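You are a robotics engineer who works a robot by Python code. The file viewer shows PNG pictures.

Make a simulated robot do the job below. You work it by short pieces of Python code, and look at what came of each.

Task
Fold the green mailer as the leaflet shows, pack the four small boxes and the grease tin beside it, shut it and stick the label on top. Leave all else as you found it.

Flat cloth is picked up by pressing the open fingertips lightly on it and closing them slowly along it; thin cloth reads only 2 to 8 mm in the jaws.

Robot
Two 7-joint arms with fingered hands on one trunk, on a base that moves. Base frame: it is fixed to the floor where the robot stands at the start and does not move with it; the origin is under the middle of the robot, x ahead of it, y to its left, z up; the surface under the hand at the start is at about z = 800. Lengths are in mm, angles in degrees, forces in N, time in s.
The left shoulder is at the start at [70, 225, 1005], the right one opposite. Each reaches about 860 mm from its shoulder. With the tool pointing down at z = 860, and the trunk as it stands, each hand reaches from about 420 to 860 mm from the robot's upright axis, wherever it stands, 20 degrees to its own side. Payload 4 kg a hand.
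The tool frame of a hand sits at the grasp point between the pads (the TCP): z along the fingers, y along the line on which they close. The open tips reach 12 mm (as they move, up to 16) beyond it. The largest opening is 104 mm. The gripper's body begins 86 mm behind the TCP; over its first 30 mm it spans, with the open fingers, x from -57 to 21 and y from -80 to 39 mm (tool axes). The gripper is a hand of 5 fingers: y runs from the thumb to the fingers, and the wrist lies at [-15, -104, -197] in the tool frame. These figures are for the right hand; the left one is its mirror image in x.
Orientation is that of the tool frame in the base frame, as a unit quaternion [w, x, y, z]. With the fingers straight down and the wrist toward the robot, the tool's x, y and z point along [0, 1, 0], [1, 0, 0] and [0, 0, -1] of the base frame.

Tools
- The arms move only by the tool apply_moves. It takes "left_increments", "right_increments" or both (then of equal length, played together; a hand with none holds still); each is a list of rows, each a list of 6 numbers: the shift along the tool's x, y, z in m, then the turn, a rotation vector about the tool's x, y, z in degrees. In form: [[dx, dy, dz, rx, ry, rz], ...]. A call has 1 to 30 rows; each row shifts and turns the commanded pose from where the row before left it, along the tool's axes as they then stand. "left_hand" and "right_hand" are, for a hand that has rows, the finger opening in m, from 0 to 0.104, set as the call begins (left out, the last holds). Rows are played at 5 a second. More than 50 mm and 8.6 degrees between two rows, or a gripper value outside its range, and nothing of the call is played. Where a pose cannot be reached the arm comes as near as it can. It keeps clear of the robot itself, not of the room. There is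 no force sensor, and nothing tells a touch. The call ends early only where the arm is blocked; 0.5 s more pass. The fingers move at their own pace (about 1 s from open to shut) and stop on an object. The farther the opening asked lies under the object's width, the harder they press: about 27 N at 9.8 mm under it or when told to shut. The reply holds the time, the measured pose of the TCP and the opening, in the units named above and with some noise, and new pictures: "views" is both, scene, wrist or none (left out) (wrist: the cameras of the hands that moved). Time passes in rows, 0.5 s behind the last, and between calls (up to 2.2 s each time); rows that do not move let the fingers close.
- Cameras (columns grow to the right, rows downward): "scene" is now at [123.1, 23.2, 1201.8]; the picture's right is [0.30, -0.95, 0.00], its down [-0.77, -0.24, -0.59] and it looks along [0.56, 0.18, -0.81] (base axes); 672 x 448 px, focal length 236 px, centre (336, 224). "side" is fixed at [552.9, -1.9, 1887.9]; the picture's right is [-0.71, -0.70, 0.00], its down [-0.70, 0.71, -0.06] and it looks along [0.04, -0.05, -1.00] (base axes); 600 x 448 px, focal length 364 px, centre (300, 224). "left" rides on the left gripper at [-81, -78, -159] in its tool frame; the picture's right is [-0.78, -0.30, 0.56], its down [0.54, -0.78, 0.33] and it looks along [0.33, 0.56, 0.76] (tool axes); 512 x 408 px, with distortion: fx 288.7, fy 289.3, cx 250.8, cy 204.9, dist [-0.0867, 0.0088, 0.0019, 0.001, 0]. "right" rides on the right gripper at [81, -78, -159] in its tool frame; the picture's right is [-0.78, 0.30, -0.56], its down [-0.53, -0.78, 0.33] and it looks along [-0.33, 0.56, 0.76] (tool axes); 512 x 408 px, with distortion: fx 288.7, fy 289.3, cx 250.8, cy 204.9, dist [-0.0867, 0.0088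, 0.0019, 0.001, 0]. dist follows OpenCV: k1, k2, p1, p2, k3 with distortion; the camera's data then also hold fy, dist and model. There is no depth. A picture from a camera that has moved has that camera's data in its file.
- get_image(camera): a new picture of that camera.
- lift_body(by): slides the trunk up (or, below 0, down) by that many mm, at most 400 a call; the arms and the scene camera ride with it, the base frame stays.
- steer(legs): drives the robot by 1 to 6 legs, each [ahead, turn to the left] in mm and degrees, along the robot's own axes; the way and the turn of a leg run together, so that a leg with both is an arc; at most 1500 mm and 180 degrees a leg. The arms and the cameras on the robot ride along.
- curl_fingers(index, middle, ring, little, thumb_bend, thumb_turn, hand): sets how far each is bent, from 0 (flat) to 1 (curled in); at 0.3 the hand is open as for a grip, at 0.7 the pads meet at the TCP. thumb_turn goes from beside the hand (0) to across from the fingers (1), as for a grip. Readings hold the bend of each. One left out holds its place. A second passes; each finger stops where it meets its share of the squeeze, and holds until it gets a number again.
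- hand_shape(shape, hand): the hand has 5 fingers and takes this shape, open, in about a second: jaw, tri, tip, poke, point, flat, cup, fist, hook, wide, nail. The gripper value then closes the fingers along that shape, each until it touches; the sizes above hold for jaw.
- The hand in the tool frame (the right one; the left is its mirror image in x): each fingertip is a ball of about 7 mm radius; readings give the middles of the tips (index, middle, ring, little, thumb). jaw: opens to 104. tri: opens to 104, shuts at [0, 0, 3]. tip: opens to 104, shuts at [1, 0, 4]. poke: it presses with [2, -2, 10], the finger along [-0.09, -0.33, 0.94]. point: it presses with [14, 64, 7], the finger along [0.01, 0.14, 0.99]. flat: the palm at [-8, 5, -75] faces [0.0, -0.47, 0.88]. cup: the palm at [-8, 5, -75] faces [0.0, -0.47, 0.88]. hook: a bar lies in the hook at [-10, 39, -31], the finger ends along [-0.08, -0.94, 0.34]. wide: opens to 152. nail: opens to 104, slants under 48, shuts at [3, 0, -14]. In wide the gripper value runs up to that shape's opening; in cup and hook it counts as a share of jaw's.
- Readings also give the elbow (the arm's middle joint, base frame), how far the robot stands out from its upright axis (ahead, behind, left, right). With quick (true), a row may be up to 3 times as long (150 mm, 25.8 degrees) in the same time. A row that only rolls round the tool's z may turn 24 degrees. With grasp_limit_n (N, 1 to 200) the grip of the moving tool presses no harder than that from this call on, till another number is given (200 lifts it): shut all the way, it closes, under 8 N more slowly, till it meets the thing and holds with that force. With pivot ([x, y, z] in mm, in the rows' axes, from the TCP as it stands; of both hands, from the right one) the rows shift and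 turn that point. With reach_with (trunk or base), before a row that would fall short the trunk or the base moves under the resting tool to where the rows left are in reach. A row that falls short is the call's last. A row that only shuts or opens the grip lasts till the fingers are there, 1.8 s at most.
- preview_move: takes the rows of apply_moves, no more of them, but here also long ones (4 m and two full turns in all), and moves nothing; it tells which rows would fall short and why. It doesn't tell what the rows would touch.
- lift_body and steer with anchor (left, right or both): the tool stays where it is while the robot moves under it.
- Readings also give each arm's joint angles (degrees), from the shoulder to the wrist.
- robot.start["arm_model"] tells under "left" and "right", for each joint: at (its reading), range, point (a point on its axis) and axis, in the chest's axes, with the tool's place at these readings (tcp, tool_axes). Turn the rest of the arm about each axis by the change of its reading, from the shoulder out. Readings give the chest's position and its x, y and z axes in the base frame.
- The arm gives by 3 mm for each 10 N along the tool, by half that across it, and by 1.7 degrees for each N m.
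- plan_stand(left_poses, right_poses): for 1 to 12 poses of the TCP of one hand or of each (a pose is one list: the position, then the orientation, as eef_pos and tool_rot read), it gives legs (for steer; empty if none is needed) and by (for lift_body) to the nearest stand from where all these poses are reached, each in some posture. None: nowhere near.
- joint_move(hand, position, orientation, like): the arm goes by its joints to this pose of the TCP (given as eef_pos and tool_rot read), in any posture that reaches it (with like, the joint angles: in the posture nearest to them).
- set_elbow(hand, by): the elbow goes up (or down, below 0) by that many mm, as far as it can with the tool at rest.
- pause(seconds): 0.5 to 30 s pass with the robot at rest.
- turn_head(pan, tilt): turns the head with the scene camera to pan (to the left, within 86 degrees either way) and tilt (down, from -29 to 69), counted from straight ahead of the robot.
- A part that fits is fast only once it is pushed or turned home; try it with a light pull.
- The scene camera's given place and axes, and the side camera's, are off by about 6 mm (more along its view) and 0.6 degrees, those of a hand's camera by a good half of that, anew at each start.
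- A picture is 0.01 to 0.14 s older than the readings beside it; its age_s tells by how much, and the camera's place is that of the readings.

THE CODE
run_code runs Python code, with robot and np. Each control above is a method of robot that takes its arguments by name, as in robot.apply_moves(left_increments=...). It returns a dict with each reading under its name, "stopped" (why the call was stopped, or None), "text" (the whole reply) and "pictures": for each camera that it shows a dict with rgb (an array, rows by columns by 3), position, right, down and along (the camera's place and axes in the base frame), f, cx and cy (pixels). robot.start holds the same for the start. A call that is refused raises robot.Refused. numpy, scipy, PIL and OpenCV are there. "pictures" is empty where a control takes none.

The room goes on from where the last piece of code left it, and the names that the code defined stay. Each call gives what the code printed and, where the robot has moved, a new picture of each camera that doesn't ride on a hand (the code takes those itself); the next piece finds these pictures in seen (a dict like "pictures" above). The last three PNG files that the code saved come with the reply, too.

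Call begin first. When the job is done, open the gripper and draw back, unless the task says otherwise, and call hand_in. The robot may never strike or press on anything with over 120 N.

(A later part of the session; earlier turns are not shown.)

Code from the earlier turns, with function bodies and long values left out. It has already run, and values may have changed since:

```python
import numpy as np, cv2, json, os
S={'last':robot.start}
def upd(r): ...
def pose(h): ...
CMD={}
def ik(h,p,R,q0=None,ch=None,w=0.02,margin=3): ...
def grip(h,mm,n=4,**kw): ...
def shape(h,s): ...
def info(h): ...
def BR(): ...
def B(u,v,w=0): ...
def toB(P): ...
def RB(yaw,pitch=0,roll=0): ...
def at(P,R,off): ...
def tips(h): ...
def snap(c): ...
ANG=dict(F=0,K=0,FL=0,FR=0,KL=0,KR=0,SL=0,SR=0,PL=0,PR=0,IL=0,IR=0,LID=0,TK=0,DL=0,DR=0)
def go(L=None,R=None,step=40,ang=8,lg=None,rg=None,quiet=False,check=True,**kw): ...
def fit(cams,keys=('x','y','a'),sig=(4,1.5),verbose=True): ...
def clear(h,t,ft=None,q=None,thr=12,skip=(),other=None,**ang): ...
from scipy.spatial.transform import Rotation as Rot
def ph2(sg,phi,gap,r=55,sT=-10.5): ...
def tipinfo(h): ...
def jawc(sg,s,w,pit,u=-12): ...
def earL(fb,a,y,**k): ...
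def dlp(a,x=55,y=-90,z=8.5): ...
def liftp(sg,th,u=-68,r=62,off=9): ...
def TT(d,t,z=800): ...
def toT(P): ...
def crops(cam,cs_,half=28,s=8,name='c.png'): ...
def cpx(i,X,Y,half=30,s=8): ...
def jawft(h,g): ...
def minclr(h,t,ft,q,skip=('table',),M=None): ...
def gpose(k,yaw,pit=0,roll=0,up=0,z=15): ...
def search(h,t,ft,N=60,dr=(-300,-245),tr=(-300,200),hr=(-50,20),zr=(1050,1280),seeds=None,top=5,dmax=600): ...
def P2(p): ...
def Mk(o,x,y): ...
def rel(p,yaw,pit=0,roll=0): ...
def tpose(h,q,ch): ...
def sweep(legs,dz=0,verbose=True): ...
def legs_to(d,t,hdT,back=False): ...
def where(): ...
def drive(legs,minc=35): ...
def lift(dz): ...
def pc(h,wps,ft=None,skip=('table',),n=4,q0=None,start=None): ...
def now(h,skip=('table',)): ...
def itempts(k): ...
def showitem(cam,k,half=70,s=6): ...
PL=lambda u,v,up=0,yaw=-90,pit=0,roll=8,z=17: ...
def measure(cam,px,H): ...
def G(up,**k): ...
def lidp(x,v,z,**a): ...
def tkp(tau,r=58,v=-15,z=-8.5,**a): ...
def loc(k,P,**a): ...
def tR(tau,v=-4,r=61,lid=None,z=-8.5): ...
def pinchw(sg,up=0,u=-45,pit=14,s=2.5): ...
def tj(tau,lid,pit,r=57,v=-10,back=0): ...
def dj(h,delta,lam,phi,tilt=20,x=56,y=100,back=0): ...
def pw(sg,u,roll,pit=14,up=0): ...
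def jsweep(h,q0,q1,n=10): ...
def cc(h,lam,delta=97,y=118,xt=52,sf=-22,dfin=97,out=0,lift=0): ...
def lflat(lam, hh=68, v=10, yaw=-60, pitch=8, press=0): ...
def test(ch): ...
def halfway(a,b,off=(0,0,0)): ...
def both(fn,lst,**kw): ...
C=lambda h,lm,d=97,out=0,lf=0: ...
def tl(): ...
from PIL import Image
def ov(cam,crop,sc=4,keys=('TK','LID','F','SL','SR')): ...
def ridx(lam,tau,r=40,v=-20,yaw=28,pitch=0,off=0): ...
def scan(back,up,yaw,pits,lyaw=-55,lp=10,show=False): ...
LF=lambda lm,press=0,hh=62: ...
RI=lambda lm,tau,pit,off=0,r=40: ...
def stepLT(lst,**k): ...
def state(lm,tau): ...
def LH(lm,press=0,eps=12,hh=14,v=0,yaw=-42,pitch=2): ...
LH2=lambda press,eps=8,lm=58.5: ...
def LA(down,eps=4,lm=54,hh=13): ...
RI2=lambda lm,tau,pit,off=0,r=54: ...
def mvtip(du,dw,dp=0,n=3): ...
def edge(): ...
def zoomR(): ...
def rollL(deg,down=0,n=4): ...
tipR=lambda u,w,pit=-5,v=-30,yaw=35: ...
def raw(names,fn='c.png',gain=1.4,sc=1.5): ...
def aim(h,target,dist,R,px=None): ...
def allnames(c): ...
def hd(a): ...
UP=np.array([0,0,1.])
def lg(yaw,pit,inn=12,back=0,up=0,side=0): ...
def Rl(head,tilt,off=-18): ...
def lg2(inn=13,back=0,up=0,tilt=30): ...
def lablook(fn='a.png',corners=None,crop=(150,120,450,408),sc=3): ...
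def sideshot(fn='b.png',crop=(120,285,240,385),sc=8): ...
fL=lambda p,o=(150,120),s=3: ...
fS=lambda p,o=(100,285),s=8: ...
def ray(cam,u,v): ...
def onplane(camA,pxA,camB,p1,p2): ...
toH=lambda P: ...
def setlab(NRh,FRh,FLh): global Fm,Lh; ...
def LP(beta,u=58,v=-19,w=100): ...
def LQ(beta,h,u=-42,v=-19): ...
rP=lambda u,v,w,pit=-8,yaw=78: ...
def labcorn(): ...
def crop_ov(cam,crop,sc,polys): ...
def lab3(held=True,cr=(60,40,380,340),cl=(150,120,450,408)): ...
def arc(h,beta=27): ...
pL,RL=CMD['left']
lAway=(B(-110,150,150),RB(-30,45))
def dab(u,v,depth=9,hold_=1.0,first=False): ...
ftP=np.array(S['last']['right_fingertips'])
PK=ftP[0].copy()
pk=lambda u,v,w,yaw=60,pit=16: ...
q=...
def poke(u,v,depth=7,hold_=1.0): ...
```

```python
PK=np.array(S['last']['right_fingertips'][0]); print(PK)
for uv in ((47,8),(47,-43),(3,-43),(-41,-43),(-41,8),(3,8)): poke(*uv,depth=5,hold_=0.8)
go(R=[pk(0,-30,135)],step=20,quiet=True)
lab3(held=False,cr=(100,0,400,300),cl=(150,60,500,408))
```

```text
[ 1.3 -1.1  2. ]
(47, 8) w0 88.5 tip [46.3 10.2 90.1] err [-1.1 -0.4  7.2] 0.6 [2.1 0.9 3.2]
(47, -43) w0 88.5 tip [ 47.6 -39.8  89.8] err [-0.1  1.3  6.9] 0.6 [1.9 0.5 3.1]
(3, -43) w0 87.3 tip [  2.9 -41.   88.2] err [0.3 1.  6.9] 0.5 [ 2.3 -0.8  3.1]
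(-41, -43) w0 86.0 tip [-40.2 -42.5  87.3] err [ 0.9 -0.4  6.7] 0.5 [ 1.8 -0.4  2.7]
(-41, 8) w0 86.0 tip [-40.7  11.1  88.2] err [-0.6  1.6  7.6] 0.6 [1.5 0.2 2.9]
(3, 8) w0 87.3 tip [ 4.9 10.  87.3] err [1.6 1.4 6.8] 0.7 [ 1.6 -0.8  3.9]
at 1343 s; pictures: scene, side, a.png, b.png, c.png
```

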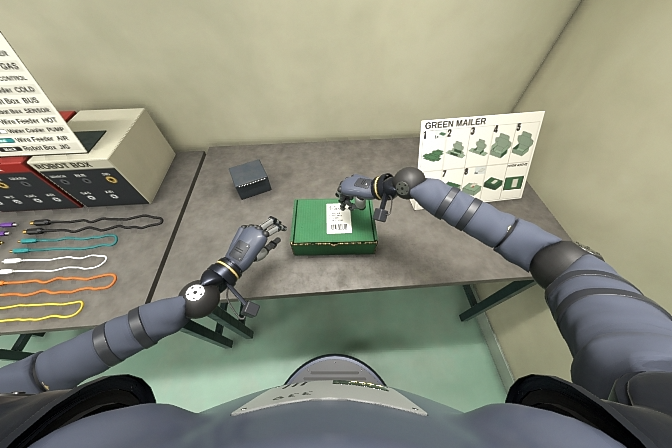

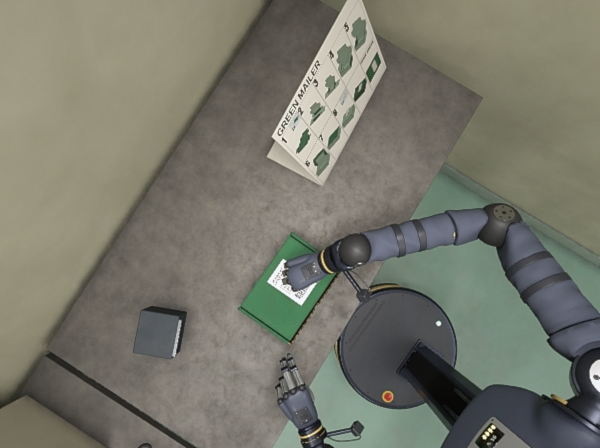

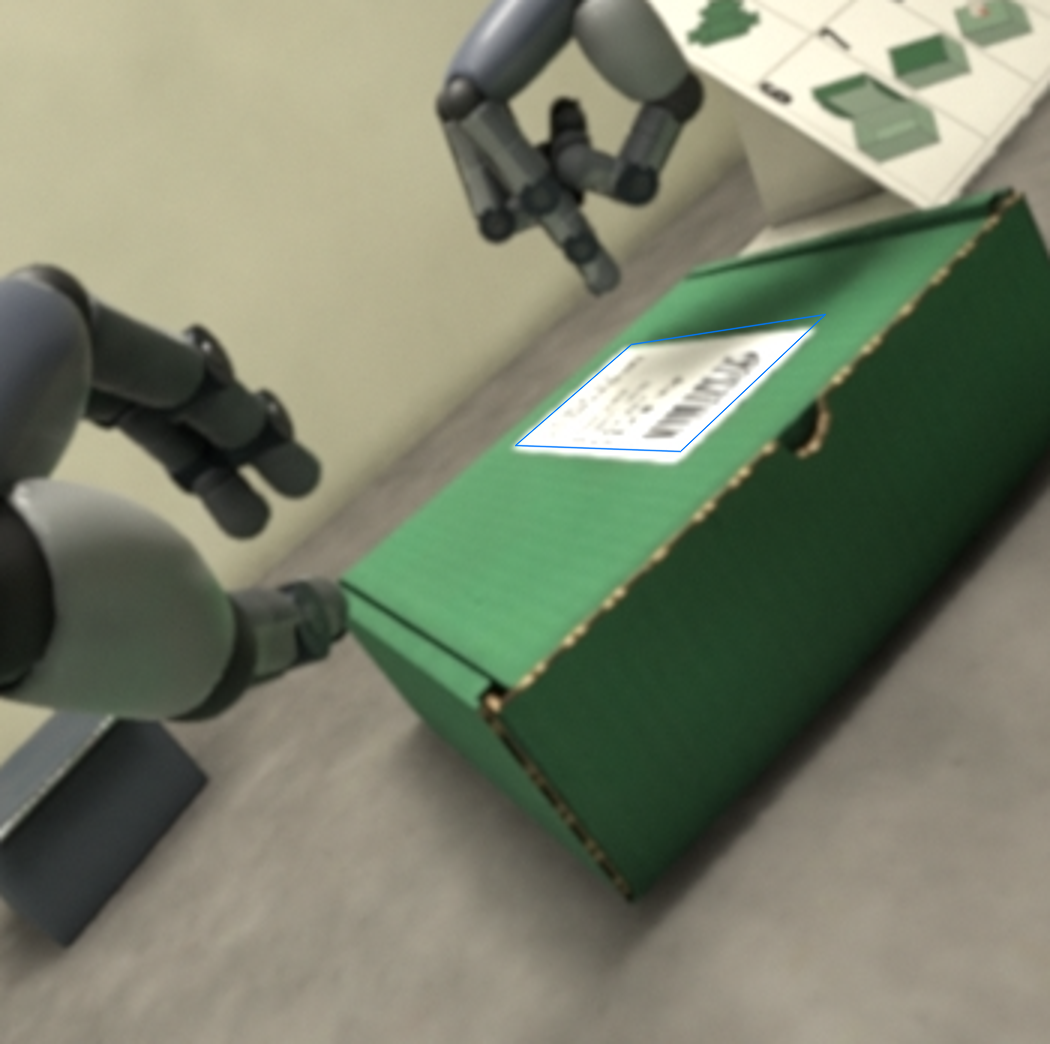

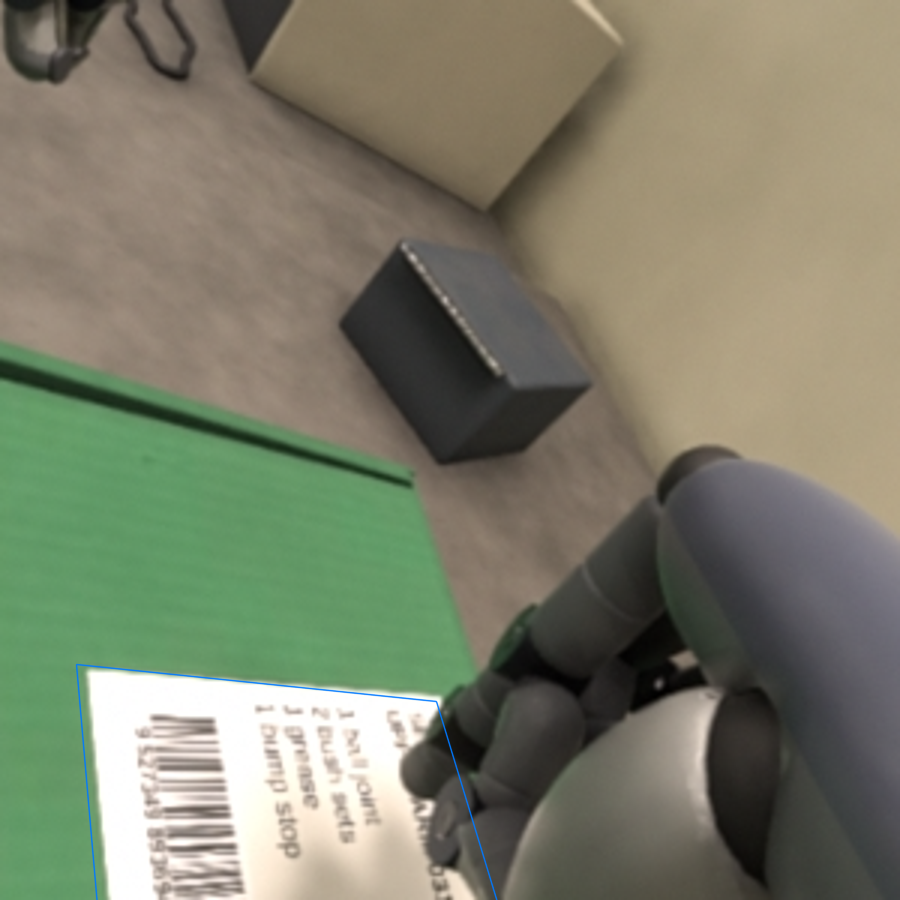

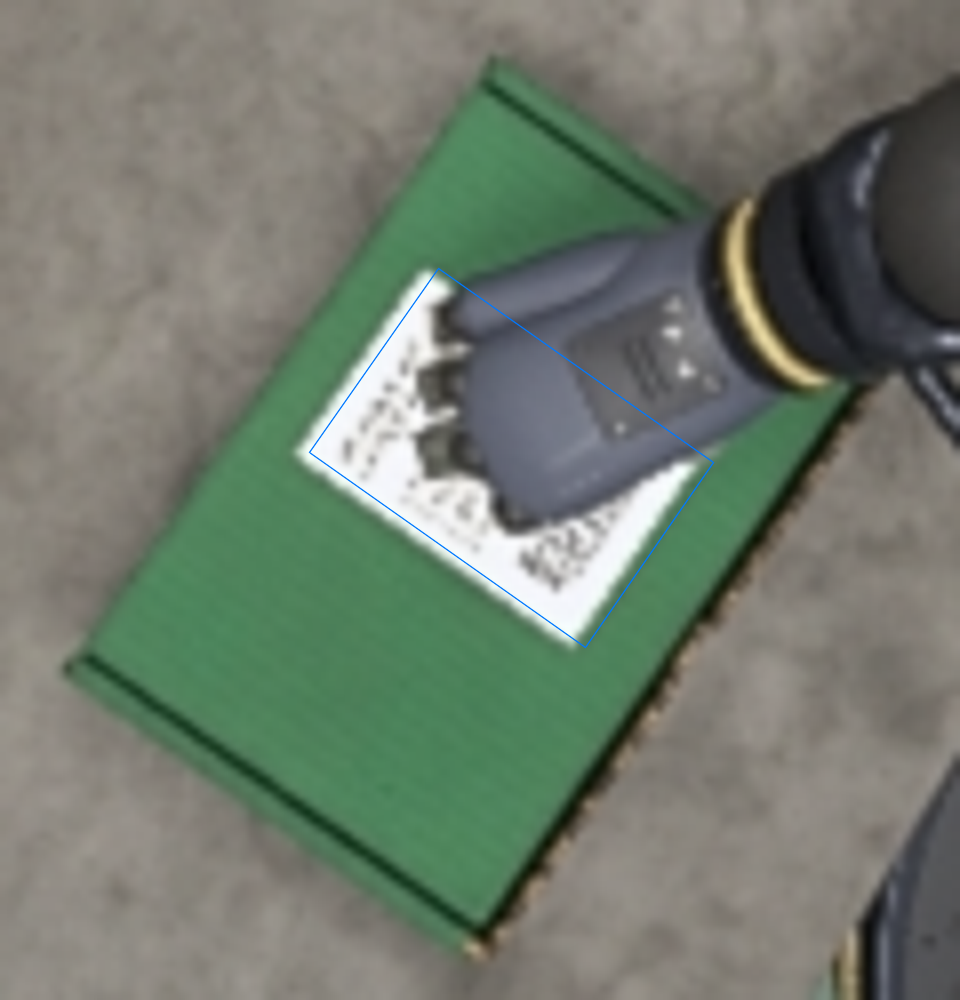

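```python
rEnd=(B(-130,-260,230),RB(30,25)); lEnd=(B(-130,260,230),RB(-20,35))
r1=(CMD['right'][0]+UP*50+BR()@np.array([-20,-60,0]),CMD['right'][1])
l1=halfway(CMD['left'],lEnd)
pc('right',[r1,rEnd],skip=()); pc('left',[l1,lEnd],skip=())
go(L=[l1,lEnd],R=[r1,rEnd],step=30,ang=7)
shape('right','jaw'); shape('left','jaw')
grip('left',90,n=3,grasp_limit_n=200); grip('right',90,n=3)
upd(robot.pause(seconds=15))
for c_ in ('left','right','scene','side'): S['im'][c_]=snap(c_)
ANG.update(LID=90,TK=90)
fit([S['im']['scene'],S['im']['side']],keys=('x','y','a','LID'))
st0=robot.start['pictures']; print(st0.keys())
if 'side' in st0: Image.fromarray(np.hstack([st0['side']['rgb'],S['im']['side']['rgb']])).resize((1680,627),Image.BICUBIC).save('a.png')
Image.fromarray(crop_ov(S['im']['scene'],(270,180,400,275),8,[])).save('b.png')
Image.fromarray(crop_ov(S['im']['side'],(230,225,350,350),8,[])).save('c.png')
```

```text
[ 183. -111.  987.] [ 52  45 -62 100  81 -42 -21] IKerr 0.0 58 LID:indexT
[  61. -273. 1030.] [ 31  92 -58 133  14 -14  63] IKerr 0.0 104 SR:indexT
[101. 190. 990.] [ -2  73 -41 133 -45 -31 100] IKerr 0.0 77 SL:thumbT
[  94.  246. 1030.] [ -3  92 -39 140 -39 -36 112] IKerr 0.0 142 SL:thumbT
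left B [-131.1  258.7  228.9] err [-1.1 -1.3 -1.1] 0.3 gap 20.8 q [ -6  92 -36 140 -39 -37 112]
right B [-129.1 -259.5  230.5] err [0.9 0.5 0.5] 0.3 gap 0.0 q [ 16  92 -44 133  13 -14  65]
fit {'x': 494.3, 'y': 95.2, 'a': 9.7, 'LID': 90.0}
dict_keys(['scene', 'right', 'left', 'side'])
at 1364 s; pictures: scene, side, a.png, b.png, c.png
```

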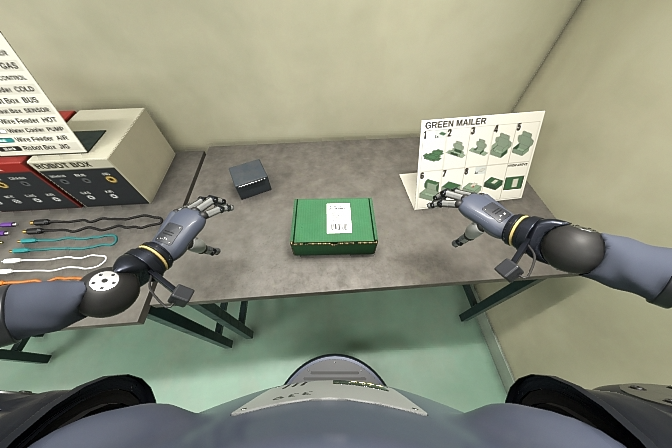

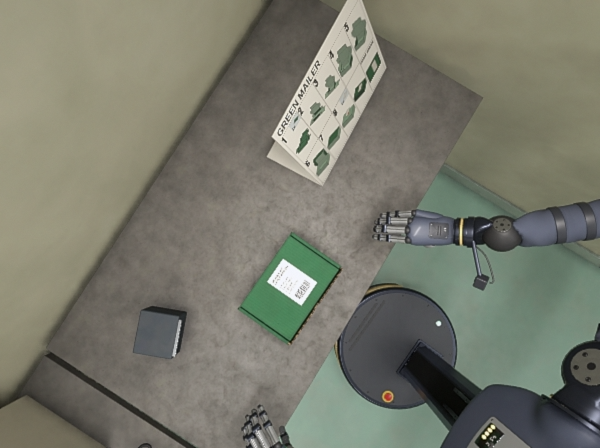

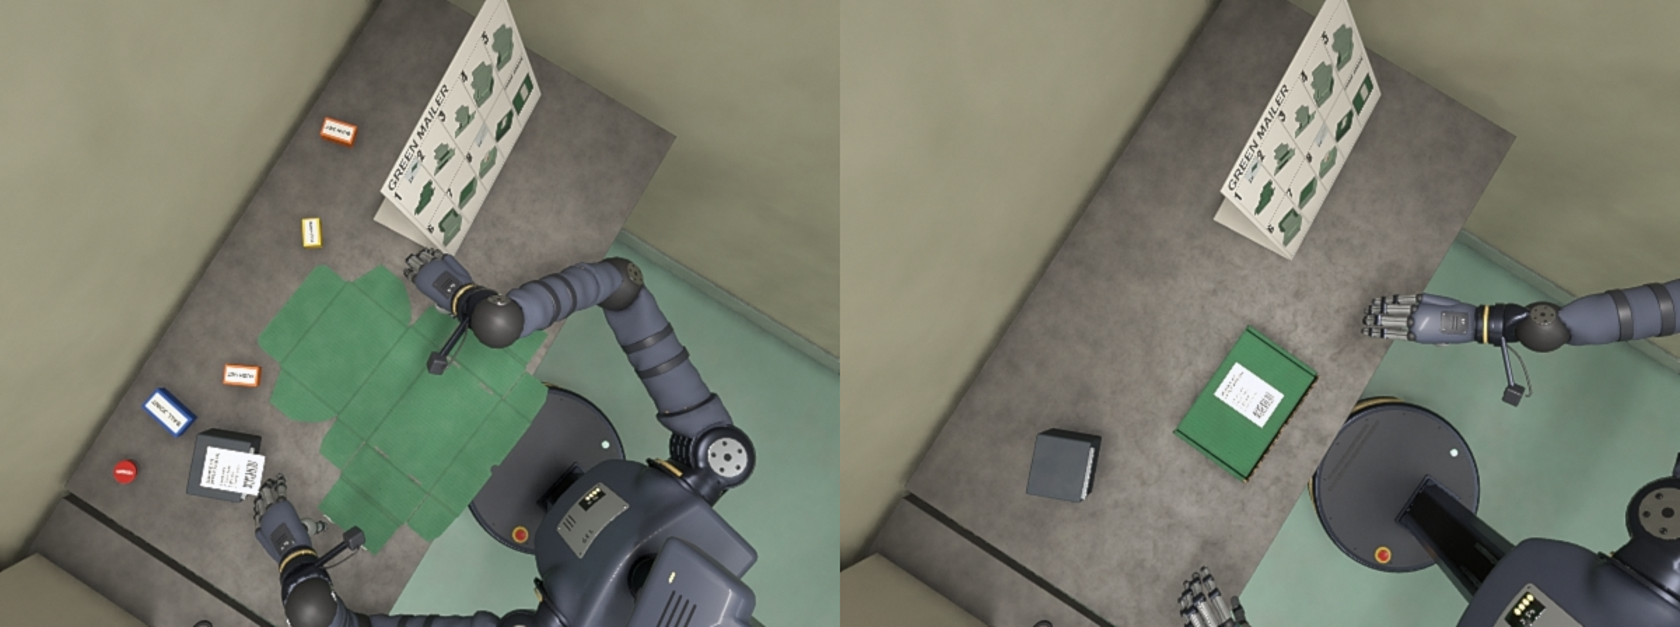

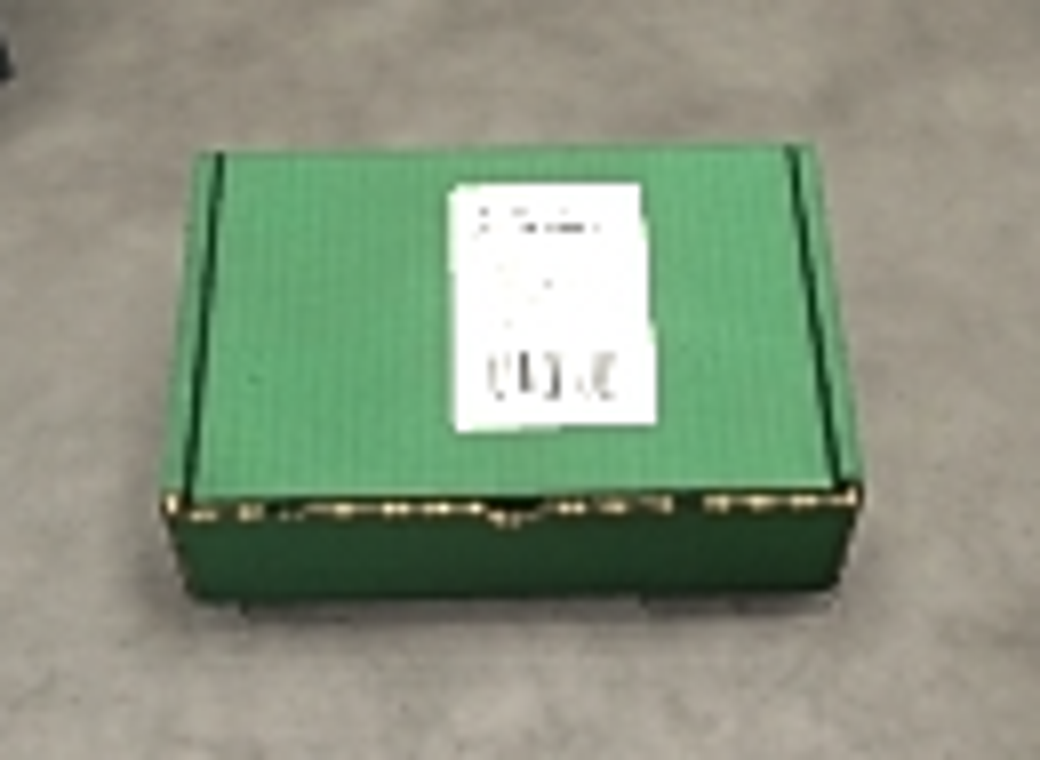

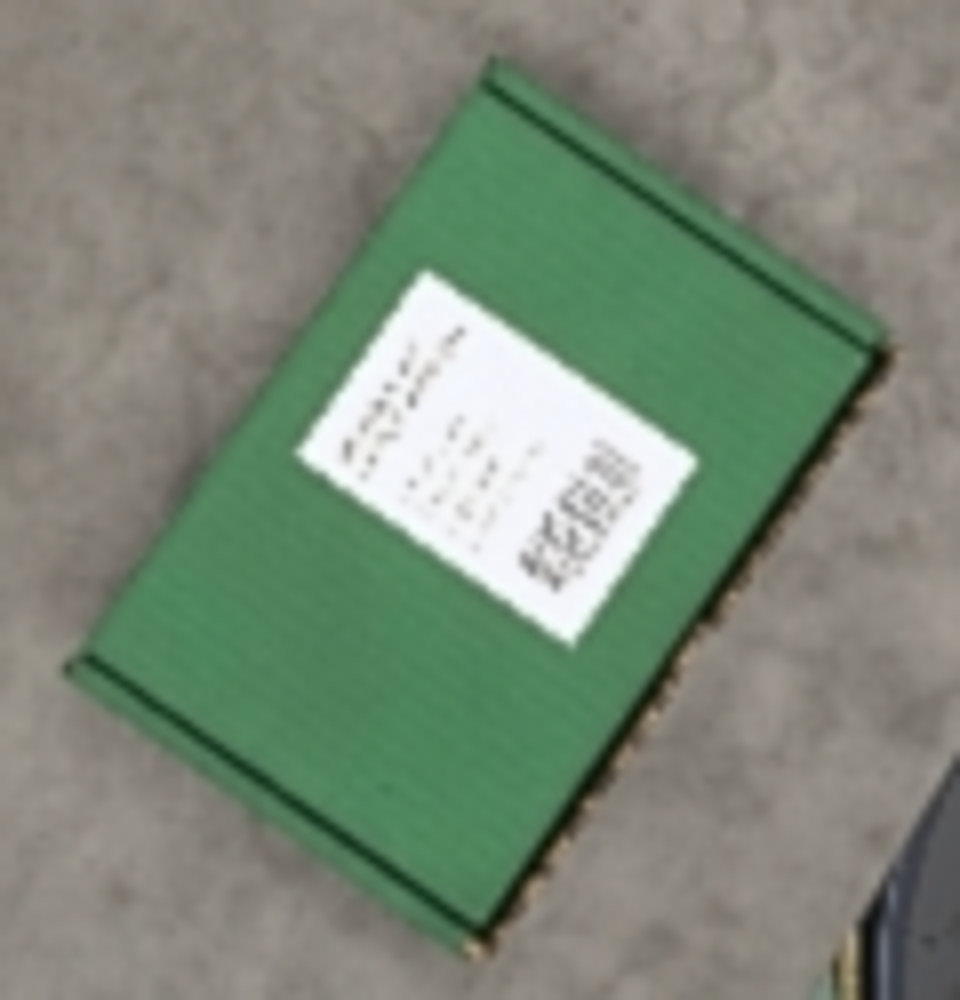

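Request:
hand_in()

```text
Handed in.
```

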